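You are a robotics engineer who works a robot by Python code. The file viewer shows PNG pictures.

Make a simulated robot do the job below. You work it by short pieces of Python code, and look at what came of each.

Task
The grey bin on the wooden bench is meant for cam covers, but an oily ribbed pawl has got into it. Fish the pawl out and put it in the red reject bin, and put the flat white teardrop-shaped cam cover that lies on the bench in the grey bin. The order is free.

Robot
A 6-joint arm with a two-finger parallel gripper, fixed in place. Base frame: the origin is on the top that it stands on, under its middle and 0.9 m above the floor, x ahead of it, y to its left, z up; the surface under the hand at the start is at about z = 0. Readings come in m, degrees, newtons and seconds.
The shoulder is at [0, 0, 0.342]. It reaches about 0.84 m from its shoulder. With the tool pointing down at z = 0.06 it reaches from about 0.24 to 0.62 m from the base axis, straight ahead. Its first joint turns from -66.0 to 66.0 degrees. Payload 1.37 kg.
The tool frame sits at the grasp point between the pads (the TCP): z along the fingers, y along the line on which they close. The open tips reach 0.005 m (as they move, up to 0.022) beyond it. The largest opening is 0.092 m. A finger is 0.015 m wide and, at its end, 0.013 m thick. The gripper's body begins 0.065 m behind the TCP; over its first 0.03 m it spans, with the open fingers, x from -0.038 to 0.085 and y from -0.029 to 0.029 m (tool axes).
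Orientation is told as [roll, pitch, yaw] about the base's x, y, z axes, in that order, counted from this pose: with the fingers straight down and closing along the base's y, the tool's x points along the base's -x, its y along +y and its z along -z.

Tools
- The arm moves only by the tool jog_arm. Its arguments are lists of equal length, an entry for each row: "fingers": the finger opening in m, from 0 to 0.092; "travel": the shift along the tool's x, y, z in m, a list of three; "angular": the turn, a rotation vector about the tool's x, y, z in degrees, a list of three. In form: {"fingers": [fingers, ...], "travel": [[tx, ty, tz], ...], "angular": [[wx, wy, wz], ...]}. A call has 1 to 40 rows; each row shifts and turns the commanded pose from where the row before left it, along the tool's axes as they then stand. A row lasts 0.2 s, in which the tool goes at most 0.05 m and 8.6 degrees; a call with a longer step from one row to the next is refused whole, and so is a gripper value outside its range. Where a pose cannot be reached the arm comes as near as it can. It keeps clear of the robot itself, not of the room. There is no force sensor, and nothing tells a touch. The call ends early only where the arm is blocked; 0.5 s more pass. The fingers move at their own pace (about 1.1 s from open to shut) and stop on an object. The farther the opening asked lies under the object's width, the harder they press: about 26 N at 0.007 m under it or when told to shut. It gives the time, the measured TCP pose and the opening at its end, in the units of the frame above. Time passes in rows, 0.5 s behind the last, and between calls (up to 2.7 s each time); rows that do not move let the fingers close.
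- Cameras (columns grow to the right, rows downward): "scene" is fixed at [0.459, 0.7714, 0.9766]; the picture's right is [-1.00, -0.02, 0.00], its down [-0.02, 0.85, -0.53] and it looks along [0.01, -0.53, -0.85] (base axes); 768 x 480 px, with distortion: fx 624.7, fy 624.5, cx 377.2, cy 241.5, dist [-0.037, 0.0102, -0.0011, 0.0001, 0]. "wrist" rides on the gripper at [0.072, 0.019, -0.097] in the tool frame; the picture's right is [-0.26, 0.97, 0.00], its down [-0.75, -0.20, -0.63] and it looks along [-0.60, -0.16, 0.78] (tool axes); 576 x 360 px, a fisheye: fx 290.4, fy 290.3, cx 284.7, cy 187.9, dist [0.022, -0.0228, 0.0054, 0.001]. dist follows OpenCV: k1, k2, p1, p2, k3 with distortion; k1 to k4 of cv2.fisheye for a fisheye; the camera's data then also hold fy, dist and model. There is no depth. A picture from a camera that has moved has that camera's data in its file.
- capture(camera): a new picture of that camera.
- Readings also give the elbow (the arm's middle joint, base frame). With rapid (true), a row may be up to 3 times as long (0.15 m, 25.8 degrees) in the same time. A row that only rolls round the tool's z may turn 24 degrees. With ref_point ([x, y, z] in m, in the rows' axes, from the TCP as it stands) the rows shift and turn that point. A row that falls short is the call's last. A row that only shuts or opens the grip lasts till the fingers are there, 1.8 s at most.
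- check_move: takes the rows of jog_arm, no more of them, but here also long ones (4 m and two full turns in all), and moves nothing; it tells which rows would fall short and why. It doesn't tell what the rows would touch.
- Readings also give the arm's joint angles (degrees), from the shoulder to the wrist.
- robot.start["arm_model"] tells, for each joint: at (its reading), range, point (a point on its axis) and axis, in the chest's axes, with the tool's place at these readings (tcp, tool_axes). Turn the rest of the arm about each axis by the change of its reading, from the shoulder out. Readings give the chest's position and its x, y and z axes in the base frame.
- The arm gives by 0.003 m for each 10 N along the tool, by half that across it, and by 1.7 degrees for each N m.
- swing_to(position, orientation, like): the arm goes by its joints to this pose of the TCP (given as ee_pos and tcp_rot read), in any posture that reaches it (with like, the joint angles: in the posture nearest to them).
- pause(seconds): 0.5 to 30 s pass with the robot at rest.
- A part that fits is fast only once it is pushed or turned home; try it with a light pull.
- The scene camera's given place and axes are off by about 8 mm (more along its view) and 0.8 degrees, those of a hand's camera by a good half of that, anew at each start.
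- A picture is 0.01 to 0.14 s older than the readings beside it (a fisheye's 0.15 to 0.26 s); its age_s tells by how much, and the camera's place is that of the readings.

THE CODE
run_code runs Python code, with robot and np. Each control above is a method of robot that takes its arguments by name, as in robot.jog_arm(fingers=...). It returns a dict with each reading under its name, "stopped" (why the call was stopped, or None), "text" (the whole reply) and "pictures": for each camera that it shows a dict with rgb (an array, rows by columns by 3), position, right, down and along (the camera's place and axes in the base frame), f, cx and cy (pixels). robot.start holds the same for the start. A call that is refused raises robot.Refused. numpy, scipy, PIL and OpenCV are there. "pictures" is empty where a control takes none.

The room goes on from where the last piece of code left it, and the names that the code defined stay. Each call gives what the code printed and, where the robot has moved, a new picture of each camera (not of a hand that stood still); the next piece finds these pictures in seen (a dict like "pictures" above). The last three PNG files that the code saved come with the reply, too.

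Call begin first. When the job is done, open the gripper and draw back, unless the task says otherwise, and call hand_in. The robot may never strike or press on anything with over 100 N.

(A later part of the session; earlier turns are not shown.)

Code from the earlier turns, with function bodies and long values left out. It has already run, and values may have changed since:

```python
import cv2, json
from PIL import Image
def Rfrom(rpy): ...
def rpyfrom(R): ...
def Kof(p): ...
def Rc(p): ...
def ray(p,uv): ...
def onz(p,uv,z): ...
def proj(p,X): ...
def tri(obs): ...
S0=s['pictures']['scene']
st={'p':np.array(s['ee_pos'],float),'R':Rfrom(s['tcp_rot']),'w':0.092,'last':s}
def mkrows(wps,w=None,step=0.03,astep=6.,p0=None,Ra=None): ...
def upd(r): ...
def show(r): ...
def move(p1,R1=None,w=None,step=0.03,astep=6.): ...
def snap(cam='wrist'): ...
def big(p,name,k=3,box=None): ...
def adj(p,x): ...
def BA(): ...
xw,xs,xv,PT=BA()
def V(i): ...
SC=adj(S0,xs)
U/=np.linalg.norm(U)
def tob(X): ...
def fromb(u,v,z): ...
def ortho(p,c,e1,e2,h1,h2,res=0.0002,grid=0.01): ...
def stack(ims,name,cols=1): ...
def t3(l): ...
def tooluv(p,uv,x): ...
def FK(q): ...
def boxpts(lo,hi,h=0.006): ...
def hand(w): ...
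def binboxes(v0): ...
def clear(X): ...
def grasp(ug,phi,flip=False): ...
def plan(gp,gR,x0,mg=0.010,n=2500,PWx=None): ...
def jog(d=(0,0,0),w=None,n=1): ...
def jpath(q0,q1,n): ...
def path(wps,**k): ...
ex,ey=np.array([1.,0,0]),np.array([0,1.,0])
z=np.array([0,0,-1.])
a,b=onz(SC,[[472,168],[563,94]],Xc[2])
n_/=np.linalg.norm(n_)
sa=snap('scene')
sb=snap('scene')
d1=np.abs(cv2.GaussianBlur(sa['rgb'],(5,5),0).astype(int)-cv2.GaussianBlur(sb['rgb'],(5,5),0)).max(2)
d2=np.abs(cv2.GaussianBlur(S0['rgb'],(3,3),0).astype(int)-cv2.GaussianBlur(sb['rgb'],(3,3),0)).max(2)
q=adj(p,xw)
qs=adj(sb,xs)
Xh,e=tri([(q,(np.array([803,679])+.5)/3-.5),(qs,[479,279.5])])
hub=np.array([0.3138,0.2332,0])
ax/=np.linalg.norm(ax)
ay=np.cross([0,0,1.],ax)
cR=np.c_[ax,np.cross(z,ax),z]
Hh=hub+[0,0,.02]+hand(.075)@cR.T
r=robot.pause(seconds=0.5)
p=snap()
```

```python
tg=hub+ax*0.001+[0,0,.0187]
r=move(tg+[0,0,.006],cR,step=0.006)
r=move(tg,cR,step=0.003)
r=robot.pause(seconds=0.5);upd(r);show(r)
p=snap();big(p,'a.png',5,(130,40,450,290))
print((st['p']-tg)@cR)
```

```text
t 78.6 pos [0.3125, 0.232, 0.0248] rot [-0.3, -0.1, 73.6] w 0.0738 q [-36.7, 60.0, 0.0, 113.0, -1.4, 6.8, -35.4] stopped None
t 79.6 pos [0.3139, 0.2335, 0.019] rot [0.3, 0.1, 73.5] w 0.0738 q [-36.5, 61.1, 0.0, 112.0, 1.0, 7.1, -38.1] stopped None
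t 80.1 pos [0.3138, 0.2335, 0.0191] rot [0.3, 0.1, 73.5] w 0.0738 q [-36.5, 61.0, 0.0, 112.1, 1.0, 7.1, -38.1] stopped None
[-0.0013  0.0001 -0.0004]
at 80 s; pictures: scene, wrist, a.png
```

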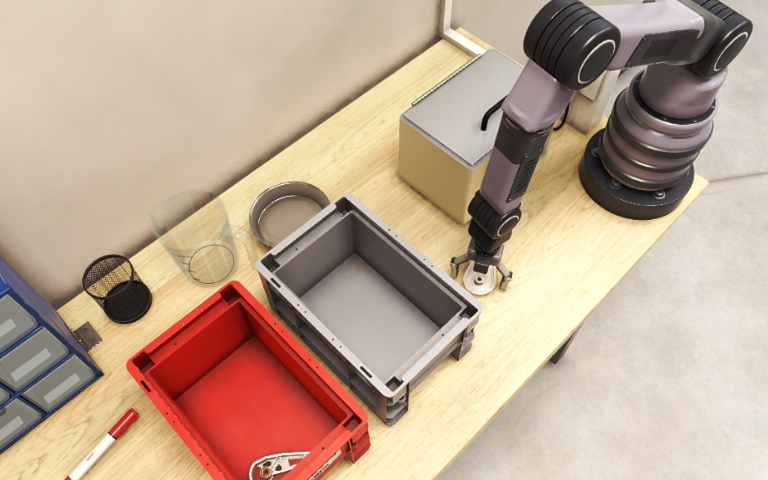

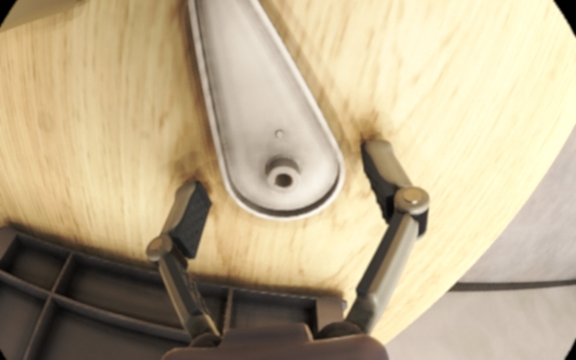

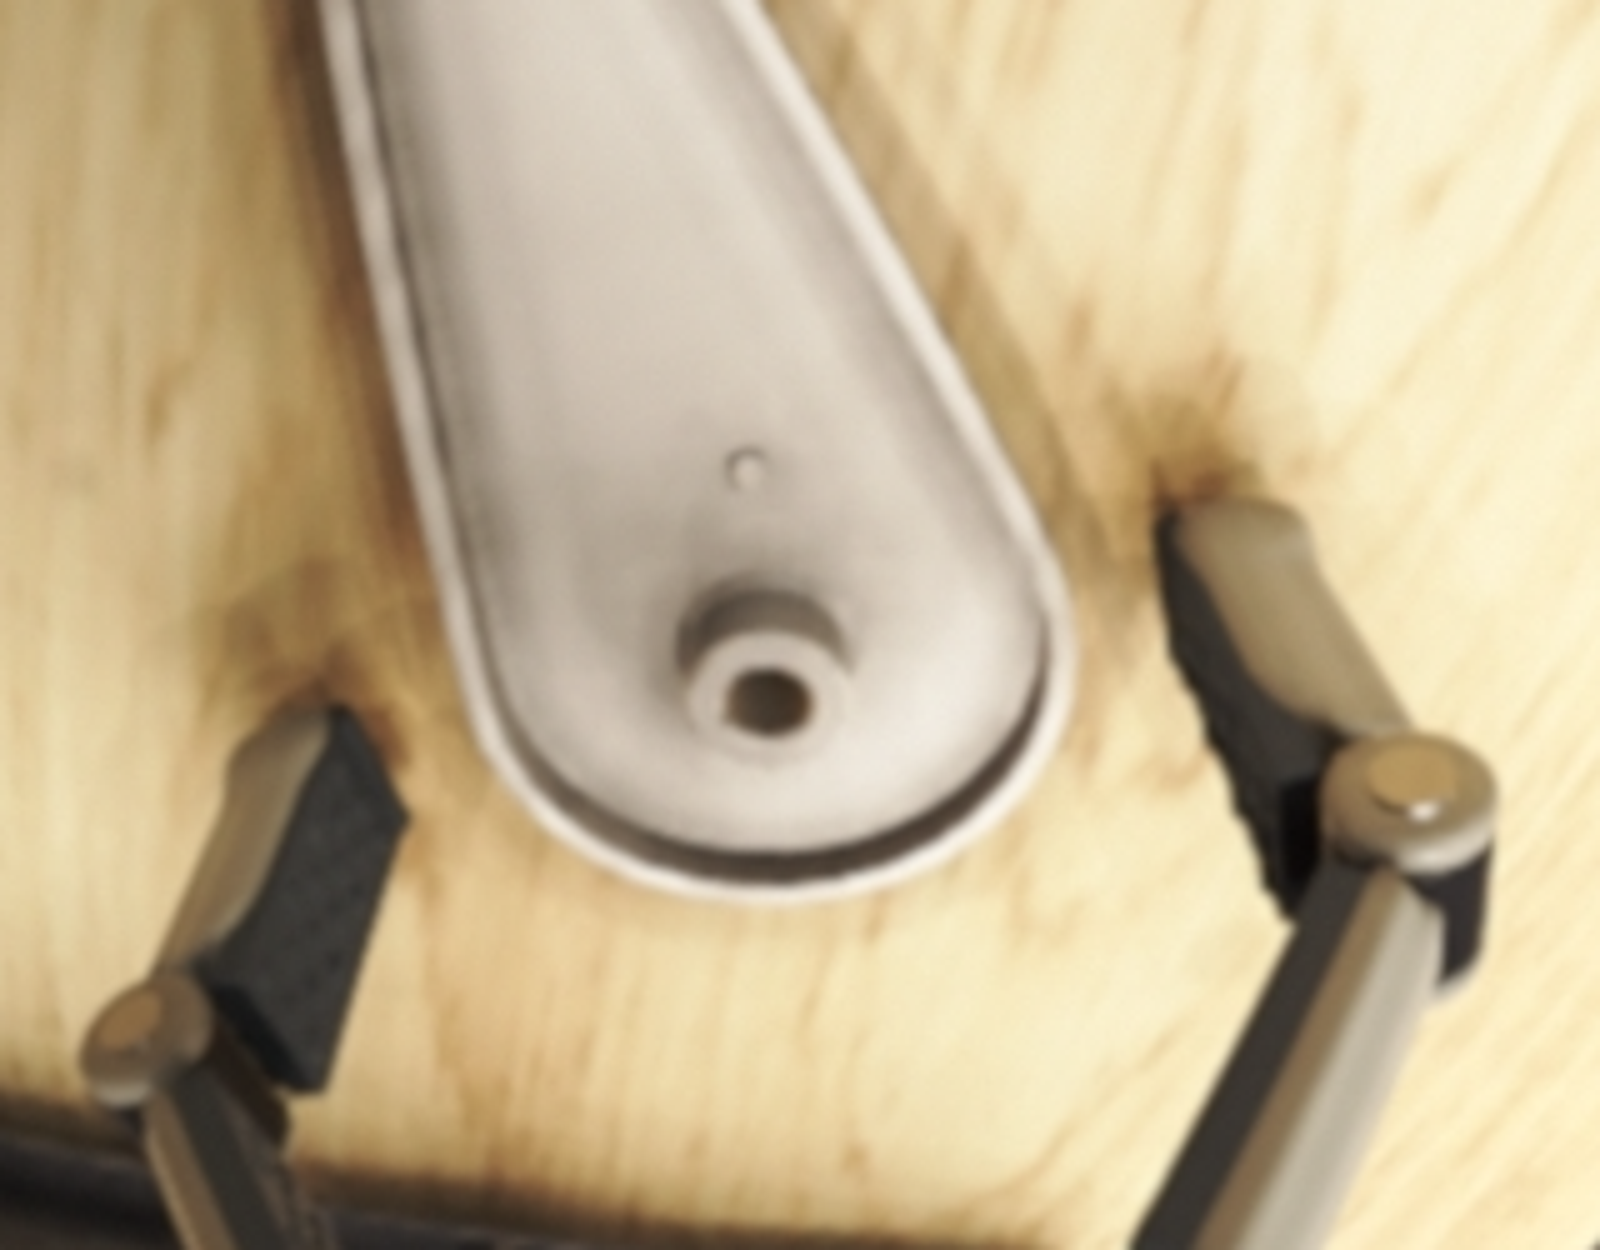

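```python
r=jog(ax*0.0012+[0,0,-0.0007])
r=jog(w=0.061)
r=jog(w=0.049)
r=robot.pause(seconds=0.5);upd(r);show(r)
pg=snap();big(pg,'a.png',4,(130,40,450,290));cpa,cRa=st['p'].copy(),st['R'].copy()
r=jog((0,0,0.02),n=5)
r=robot.pause(seconds=1.0);upd(r);show(r)
p=snap();big(p,'b.png',4,(130,40,450,290))
```

```text
t 80.5 pos [0.3153, 0.2314, 0.0195] rot [0.3, 0.1, 73.6] w 0.0738 q [-36.3, 61.0, 0.0, 112.2, 1.0, 7.0, -38.2] stopped None
t 81.1 pos [0.3153, 0.2314, 0.0195] rot [0.3, 0.1, 73.5] w 0.0609 q [-36.3, 61.0, 0.0, 112.2, 1.0, 6.9, -38.2] stopped None
t 81.9 pos [0.3153, 0.2314, 0.0198] rot [0.3, 0.1, 73.6] w 0.0558 q [-36.3, 61.0, 0.0, 112.2, 1.2, 7.0, -38.5] stopped None
t 82.4 pos [0.3153, 0.2314, 0.0198] rot [0.3, 0.1, 73.6] w 0.0558 q [-36.3, 61.0, 0.0, 112.2, 1.2, 7.0, -38.4] stopped None
t 83.7 pos [0.3139, 0.2334, 0.0375] rot [0.3, 0.0, 73.6] w 0.0558 q [-36.3, 58.0, 0.0, 113.5, 0.9, 8.6, -38.2] stopped None
t 84.7 pos [0.3138, 0.2333, 0.0373] rot [0.3, 0.1, 73.6] w 0.0558 q [-36.3, 58.1, 0.0, 113.5, 1.0, 8.6, -38.2] stopped None
at 85 s; pictures: scene, wrist, a.png, b.png
```

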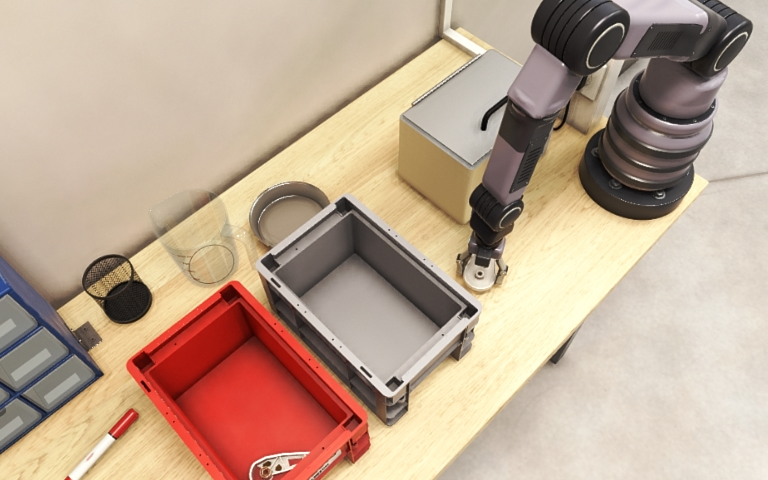

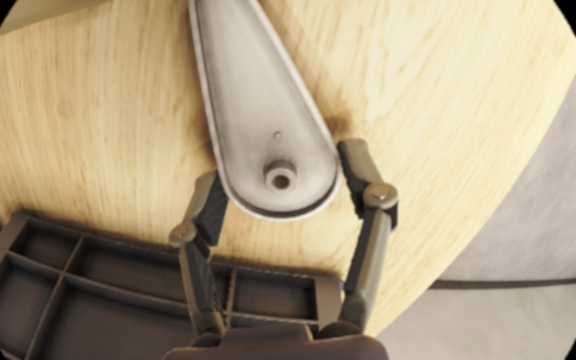

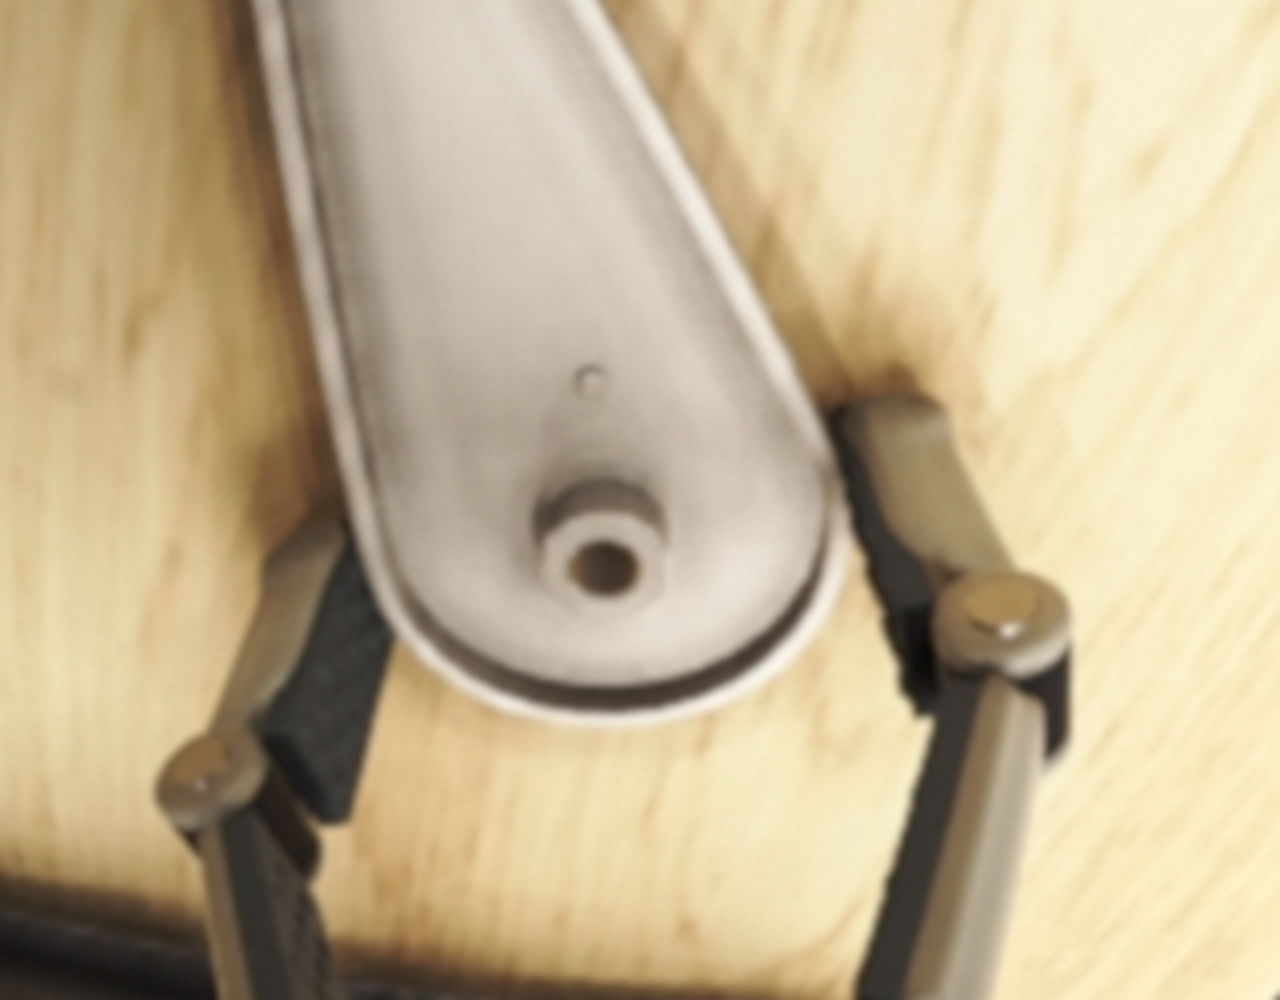

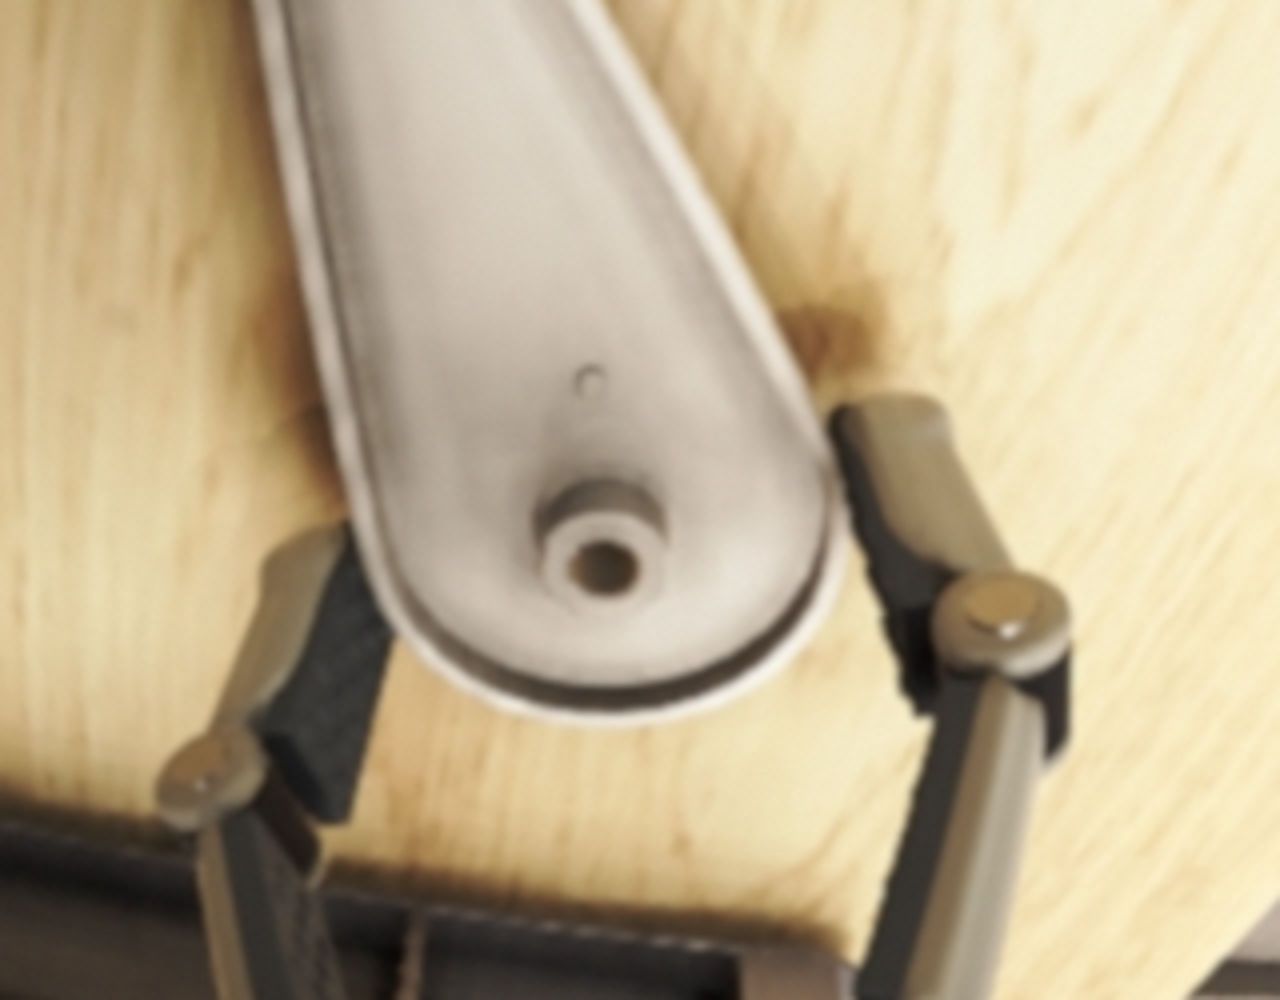

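```python
dR=np.c_[-U,np.cross(z,-U),z];dp=fromb(0.03,0,0)
print('clear at set-down',clear(dp+[0,0,.024]+hand(.07)@dR.T))
r=move([cpa[0],cpa[1],0.24],cR,step=0.015)
r=move(dp+[0,0,.24],dR,step=0.015,astep=4)
r=robot.pause(seconds=0.5);upd(r)
p=snap();big(p,'a.png',2)
```

```text
clear at set-down 0.029999999999999936
t 87.9 pos [0.3158, 0.2307, 0.242] rot [-0.1, -0.1, 74.0] w 0.0558 q [-36.1, 28.2, 0.0, 115.0, -0.1, 36.7, -37.8] stopped None
t 91.6 pos [0.4819, 0.3393, 0.2396] rot [-0.2, 0.0, 135.2] w 0.0558 q [-35.1, 56.7, 0.0, 55.6, 0.0, 67.5, -100.1] stopped None
at 92 s; pictures: scene, wrist, a.png
```

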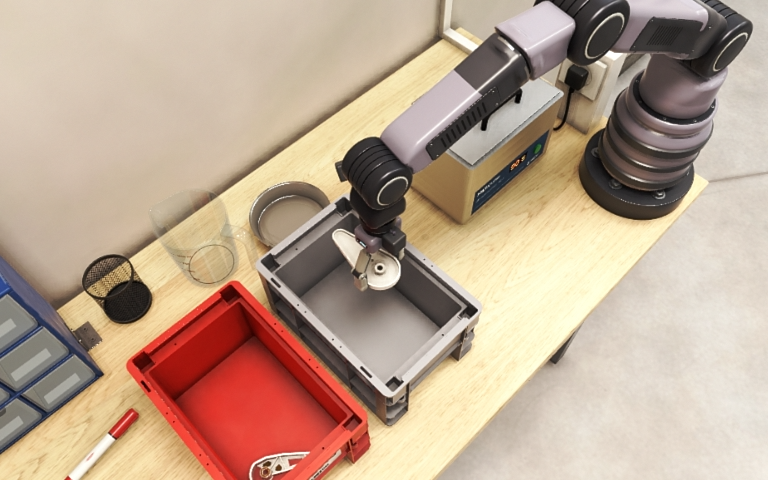

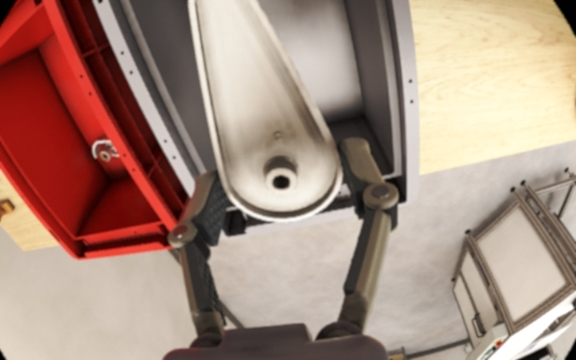

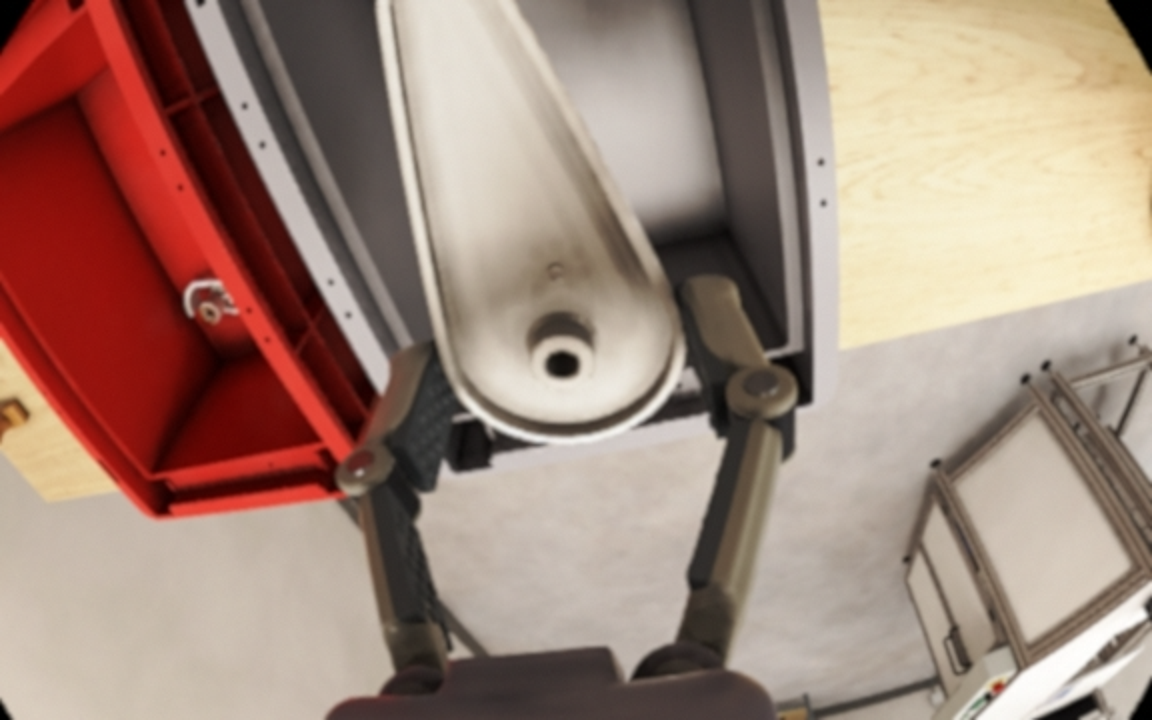

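```python
r=move(dp+[0,0,.04],dR,step=0.015)
r=move(dp+[0,0,.0245],dR,step=0.003)
r=robot.pause(seconds=0.5);upd(r);show(r)
p=snap();big(p,'a.png',4,(130,40,450,290))
```

```text
t 95.2 pos [0.4831, 0.3386, 0.0393] rot [-0.2, 0.0, 135.1] w 0.0558 q [-35.1, 76.8, 0.0, 54.0, 0.1, 49.0, -100.0] stopped None
t 96.5 pos [0.4813, 0.341, 0.0247] rot [-0.2, 0.0, 135.1] w 0.0558 q [-35.2, 78.6, 0.0, 52.9, 0.1, 48.3, -99.8] stopped None
t 97.0 pos [0.4813, 0.3409, 0.0249] rot [-0.2, 0.0, 135.1] w 0.0558 q [-35.2, 78.6, 0.0, 52.9, 0.1, 48.3, -99.9] stopped None
at 97 s; pictures: scene, wrist, a.png
```

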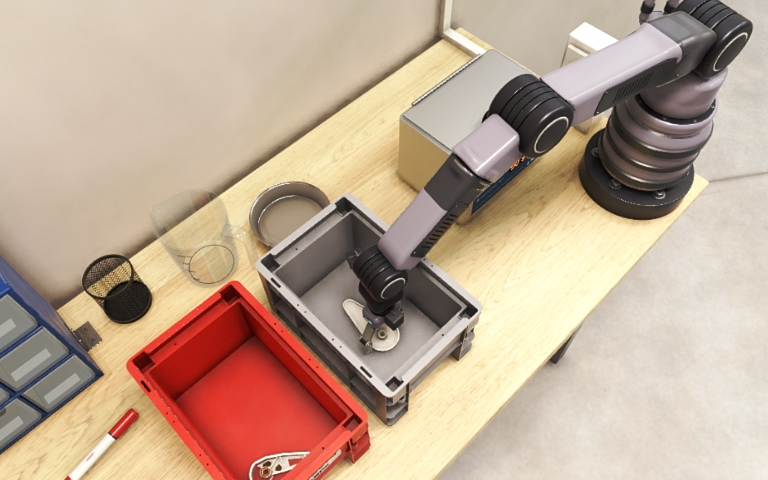

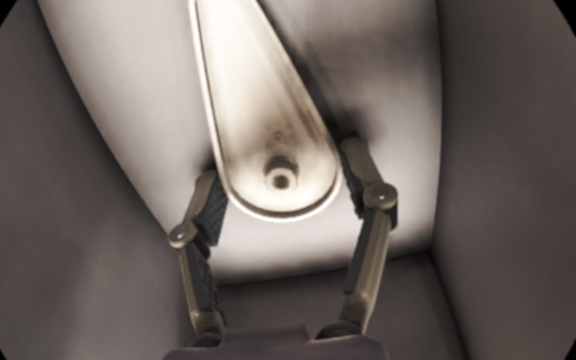

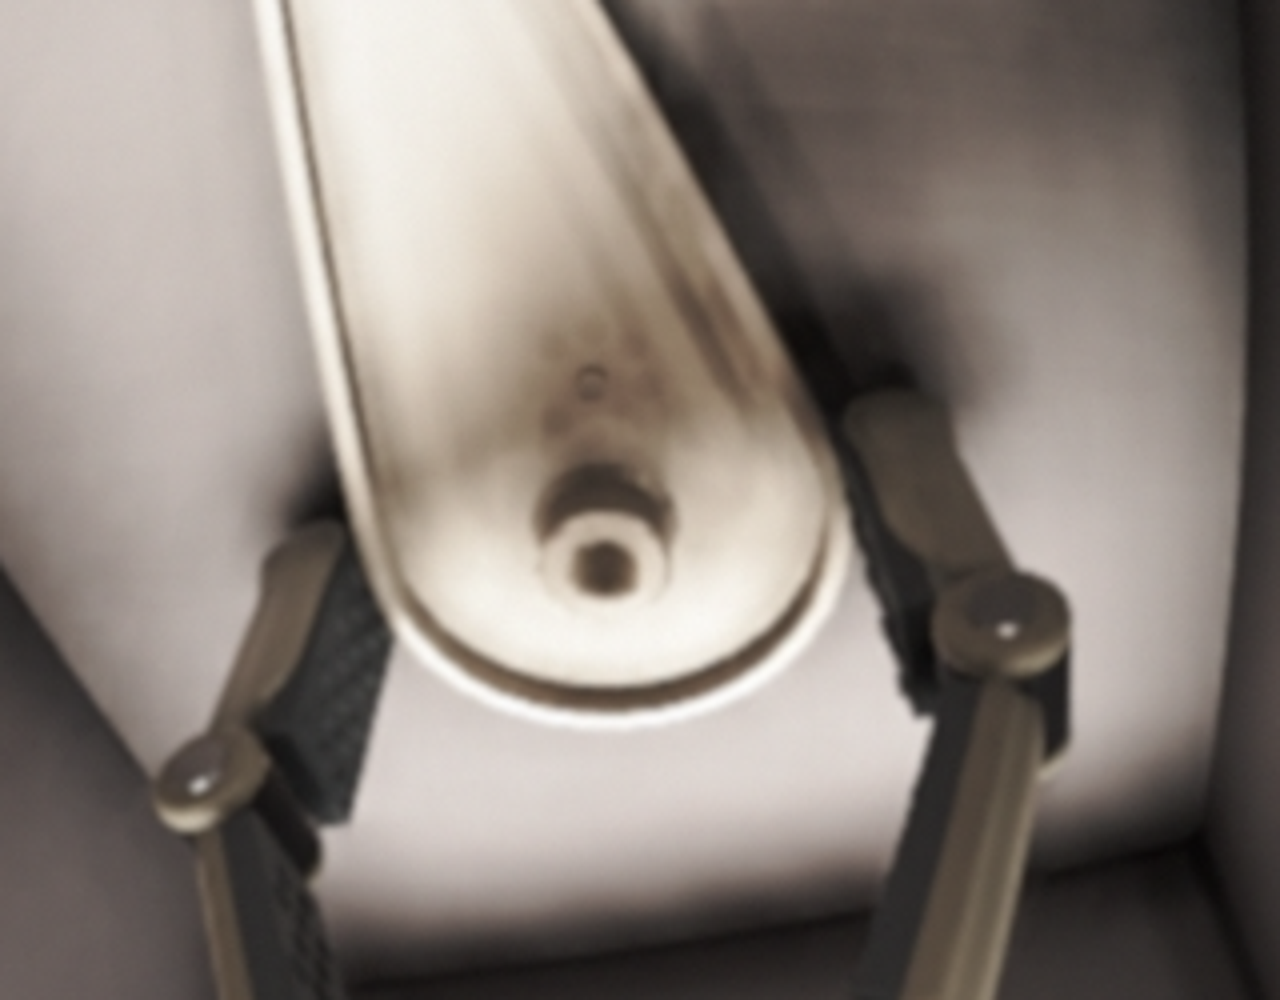

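```python
r=jog((0,0,-0.001))
r=jog(w=0.07)
r=robot.pause(seconds=0.5);upd(r)
r=move(dp+[0,0,.06],dR,step=0.008)
r=move(dp+[0,0,.27],dR,step=0.025)
r=jog(w=0.092)
r=robot.pause(seconds=0.5);upd(r)
big(snap(),'a.png',2)
r=move([0.40,0.16,0.44],Rfrom([0,0,30]),astep=8)
r=robot.pause(seconds=2);upd(r)
sb=snap('scene');big(sb,'b.png',2)
d2=np.abs(cv2.GaussianBlur(S0['rgb'],(3,3),0).astype(int)-cv2.GaussianBlur(sb['rgb'],(3,3),0)).max(2)
Image.fromarray(np.clip(d2*3,0,255).astype(np.uint8)).save('c.png')
```

```text
t 97.5 pos [0.481, 0.3394, 0.0246] rot [-0.2, 0.0, 135.1] w 0.0558 q [-35.2, 78.7, 0.0, 52.8, 0.0, 48.3, -99.8] stopped None
t 98.3 pos [0.481, 0.3394, 0.0245] rot [0.1, -0.5, 135.0] w 0.0701 q [-35.1, 79.0, 0.0, 52.1, 0.4, 49.2, -100.2] stopped None
t 100.2 pos [0.484, 0.3405, 0.0602] rot [-0.3, 0.0, 135.0] w 0.0701 q [-35.2, 74.2, 0.0, 55.6, 0.0, 50.0, -99.8] stopped None
t 102.4 pos [0.4786, 0.3406, 0.2699] rot [0.1, 0.4, 134.9] w 0.0701 q [-35.5, 55.0, 0.0, 53.2, -0.4, 71.8, -99.4] stopped None
t 103.1 pos [0.4786, 0.3405, 0.2699] rot [0.1, 0.5, 135.5] w 0.092 q [-35.5, 55.0, 0.0, 53.2, -0.4, 71.8, -99.9] stopped None
t 106.9 pos [0.4022, 0.1593, 0.4384] rot [0.5, 0.1, 29.8] w 0.092 q [-21.5, 20.0, 0.0, 83.3, 0.5, 76.9, -8.3] stopped None
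at 109 s; pictures: scene, wrist, a.png, b.png, c.png
```

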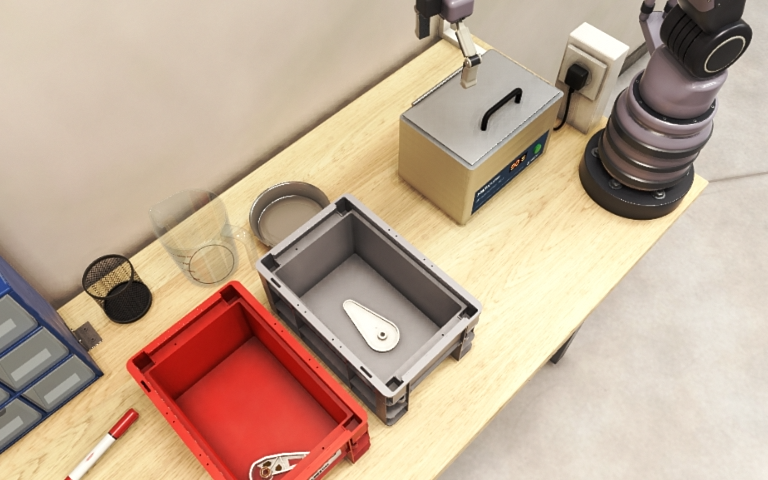

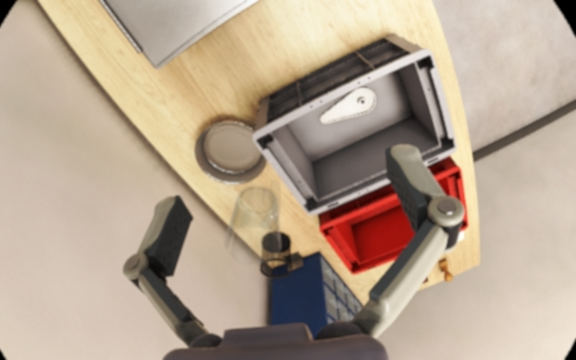

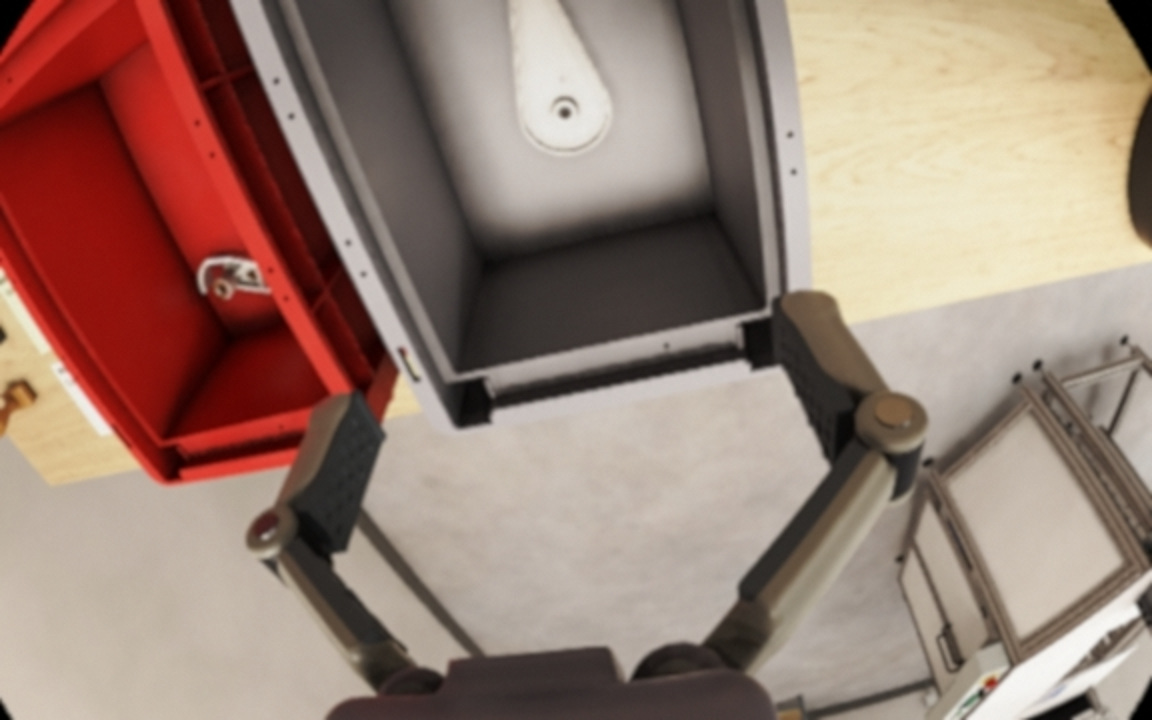

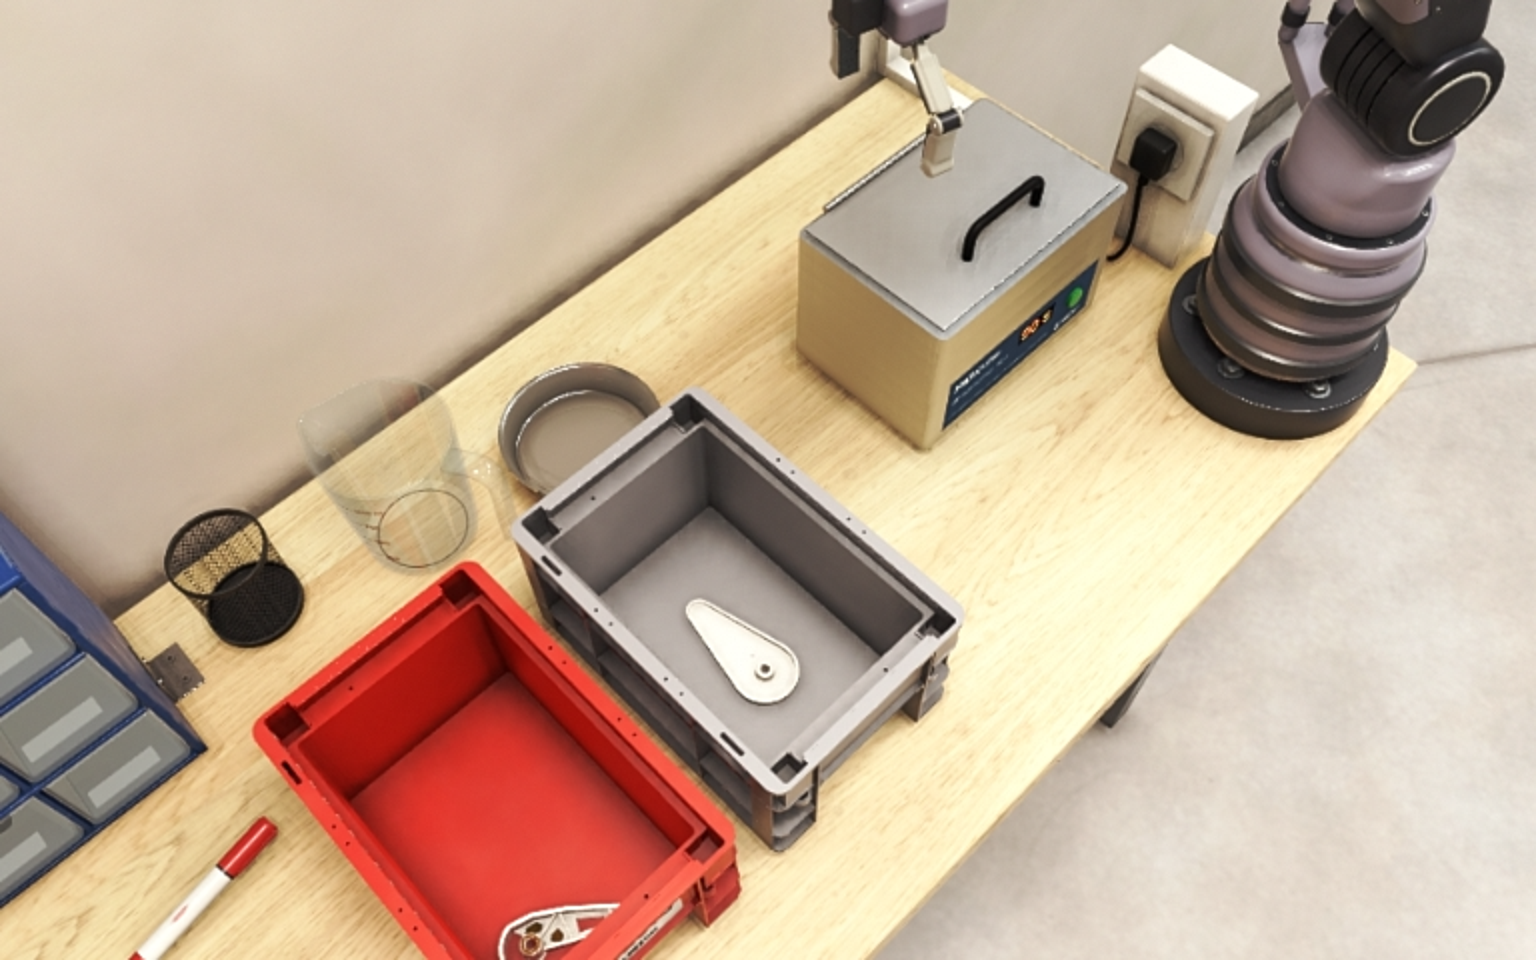

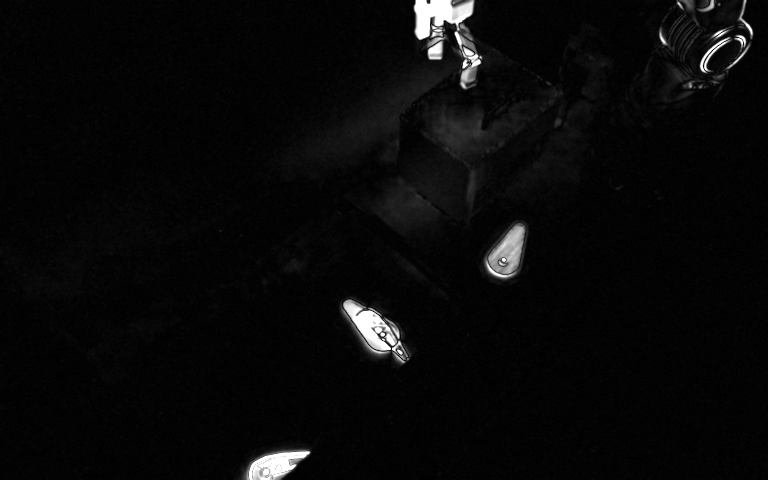

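Request:
hand_in()

```text
Handed in.
```

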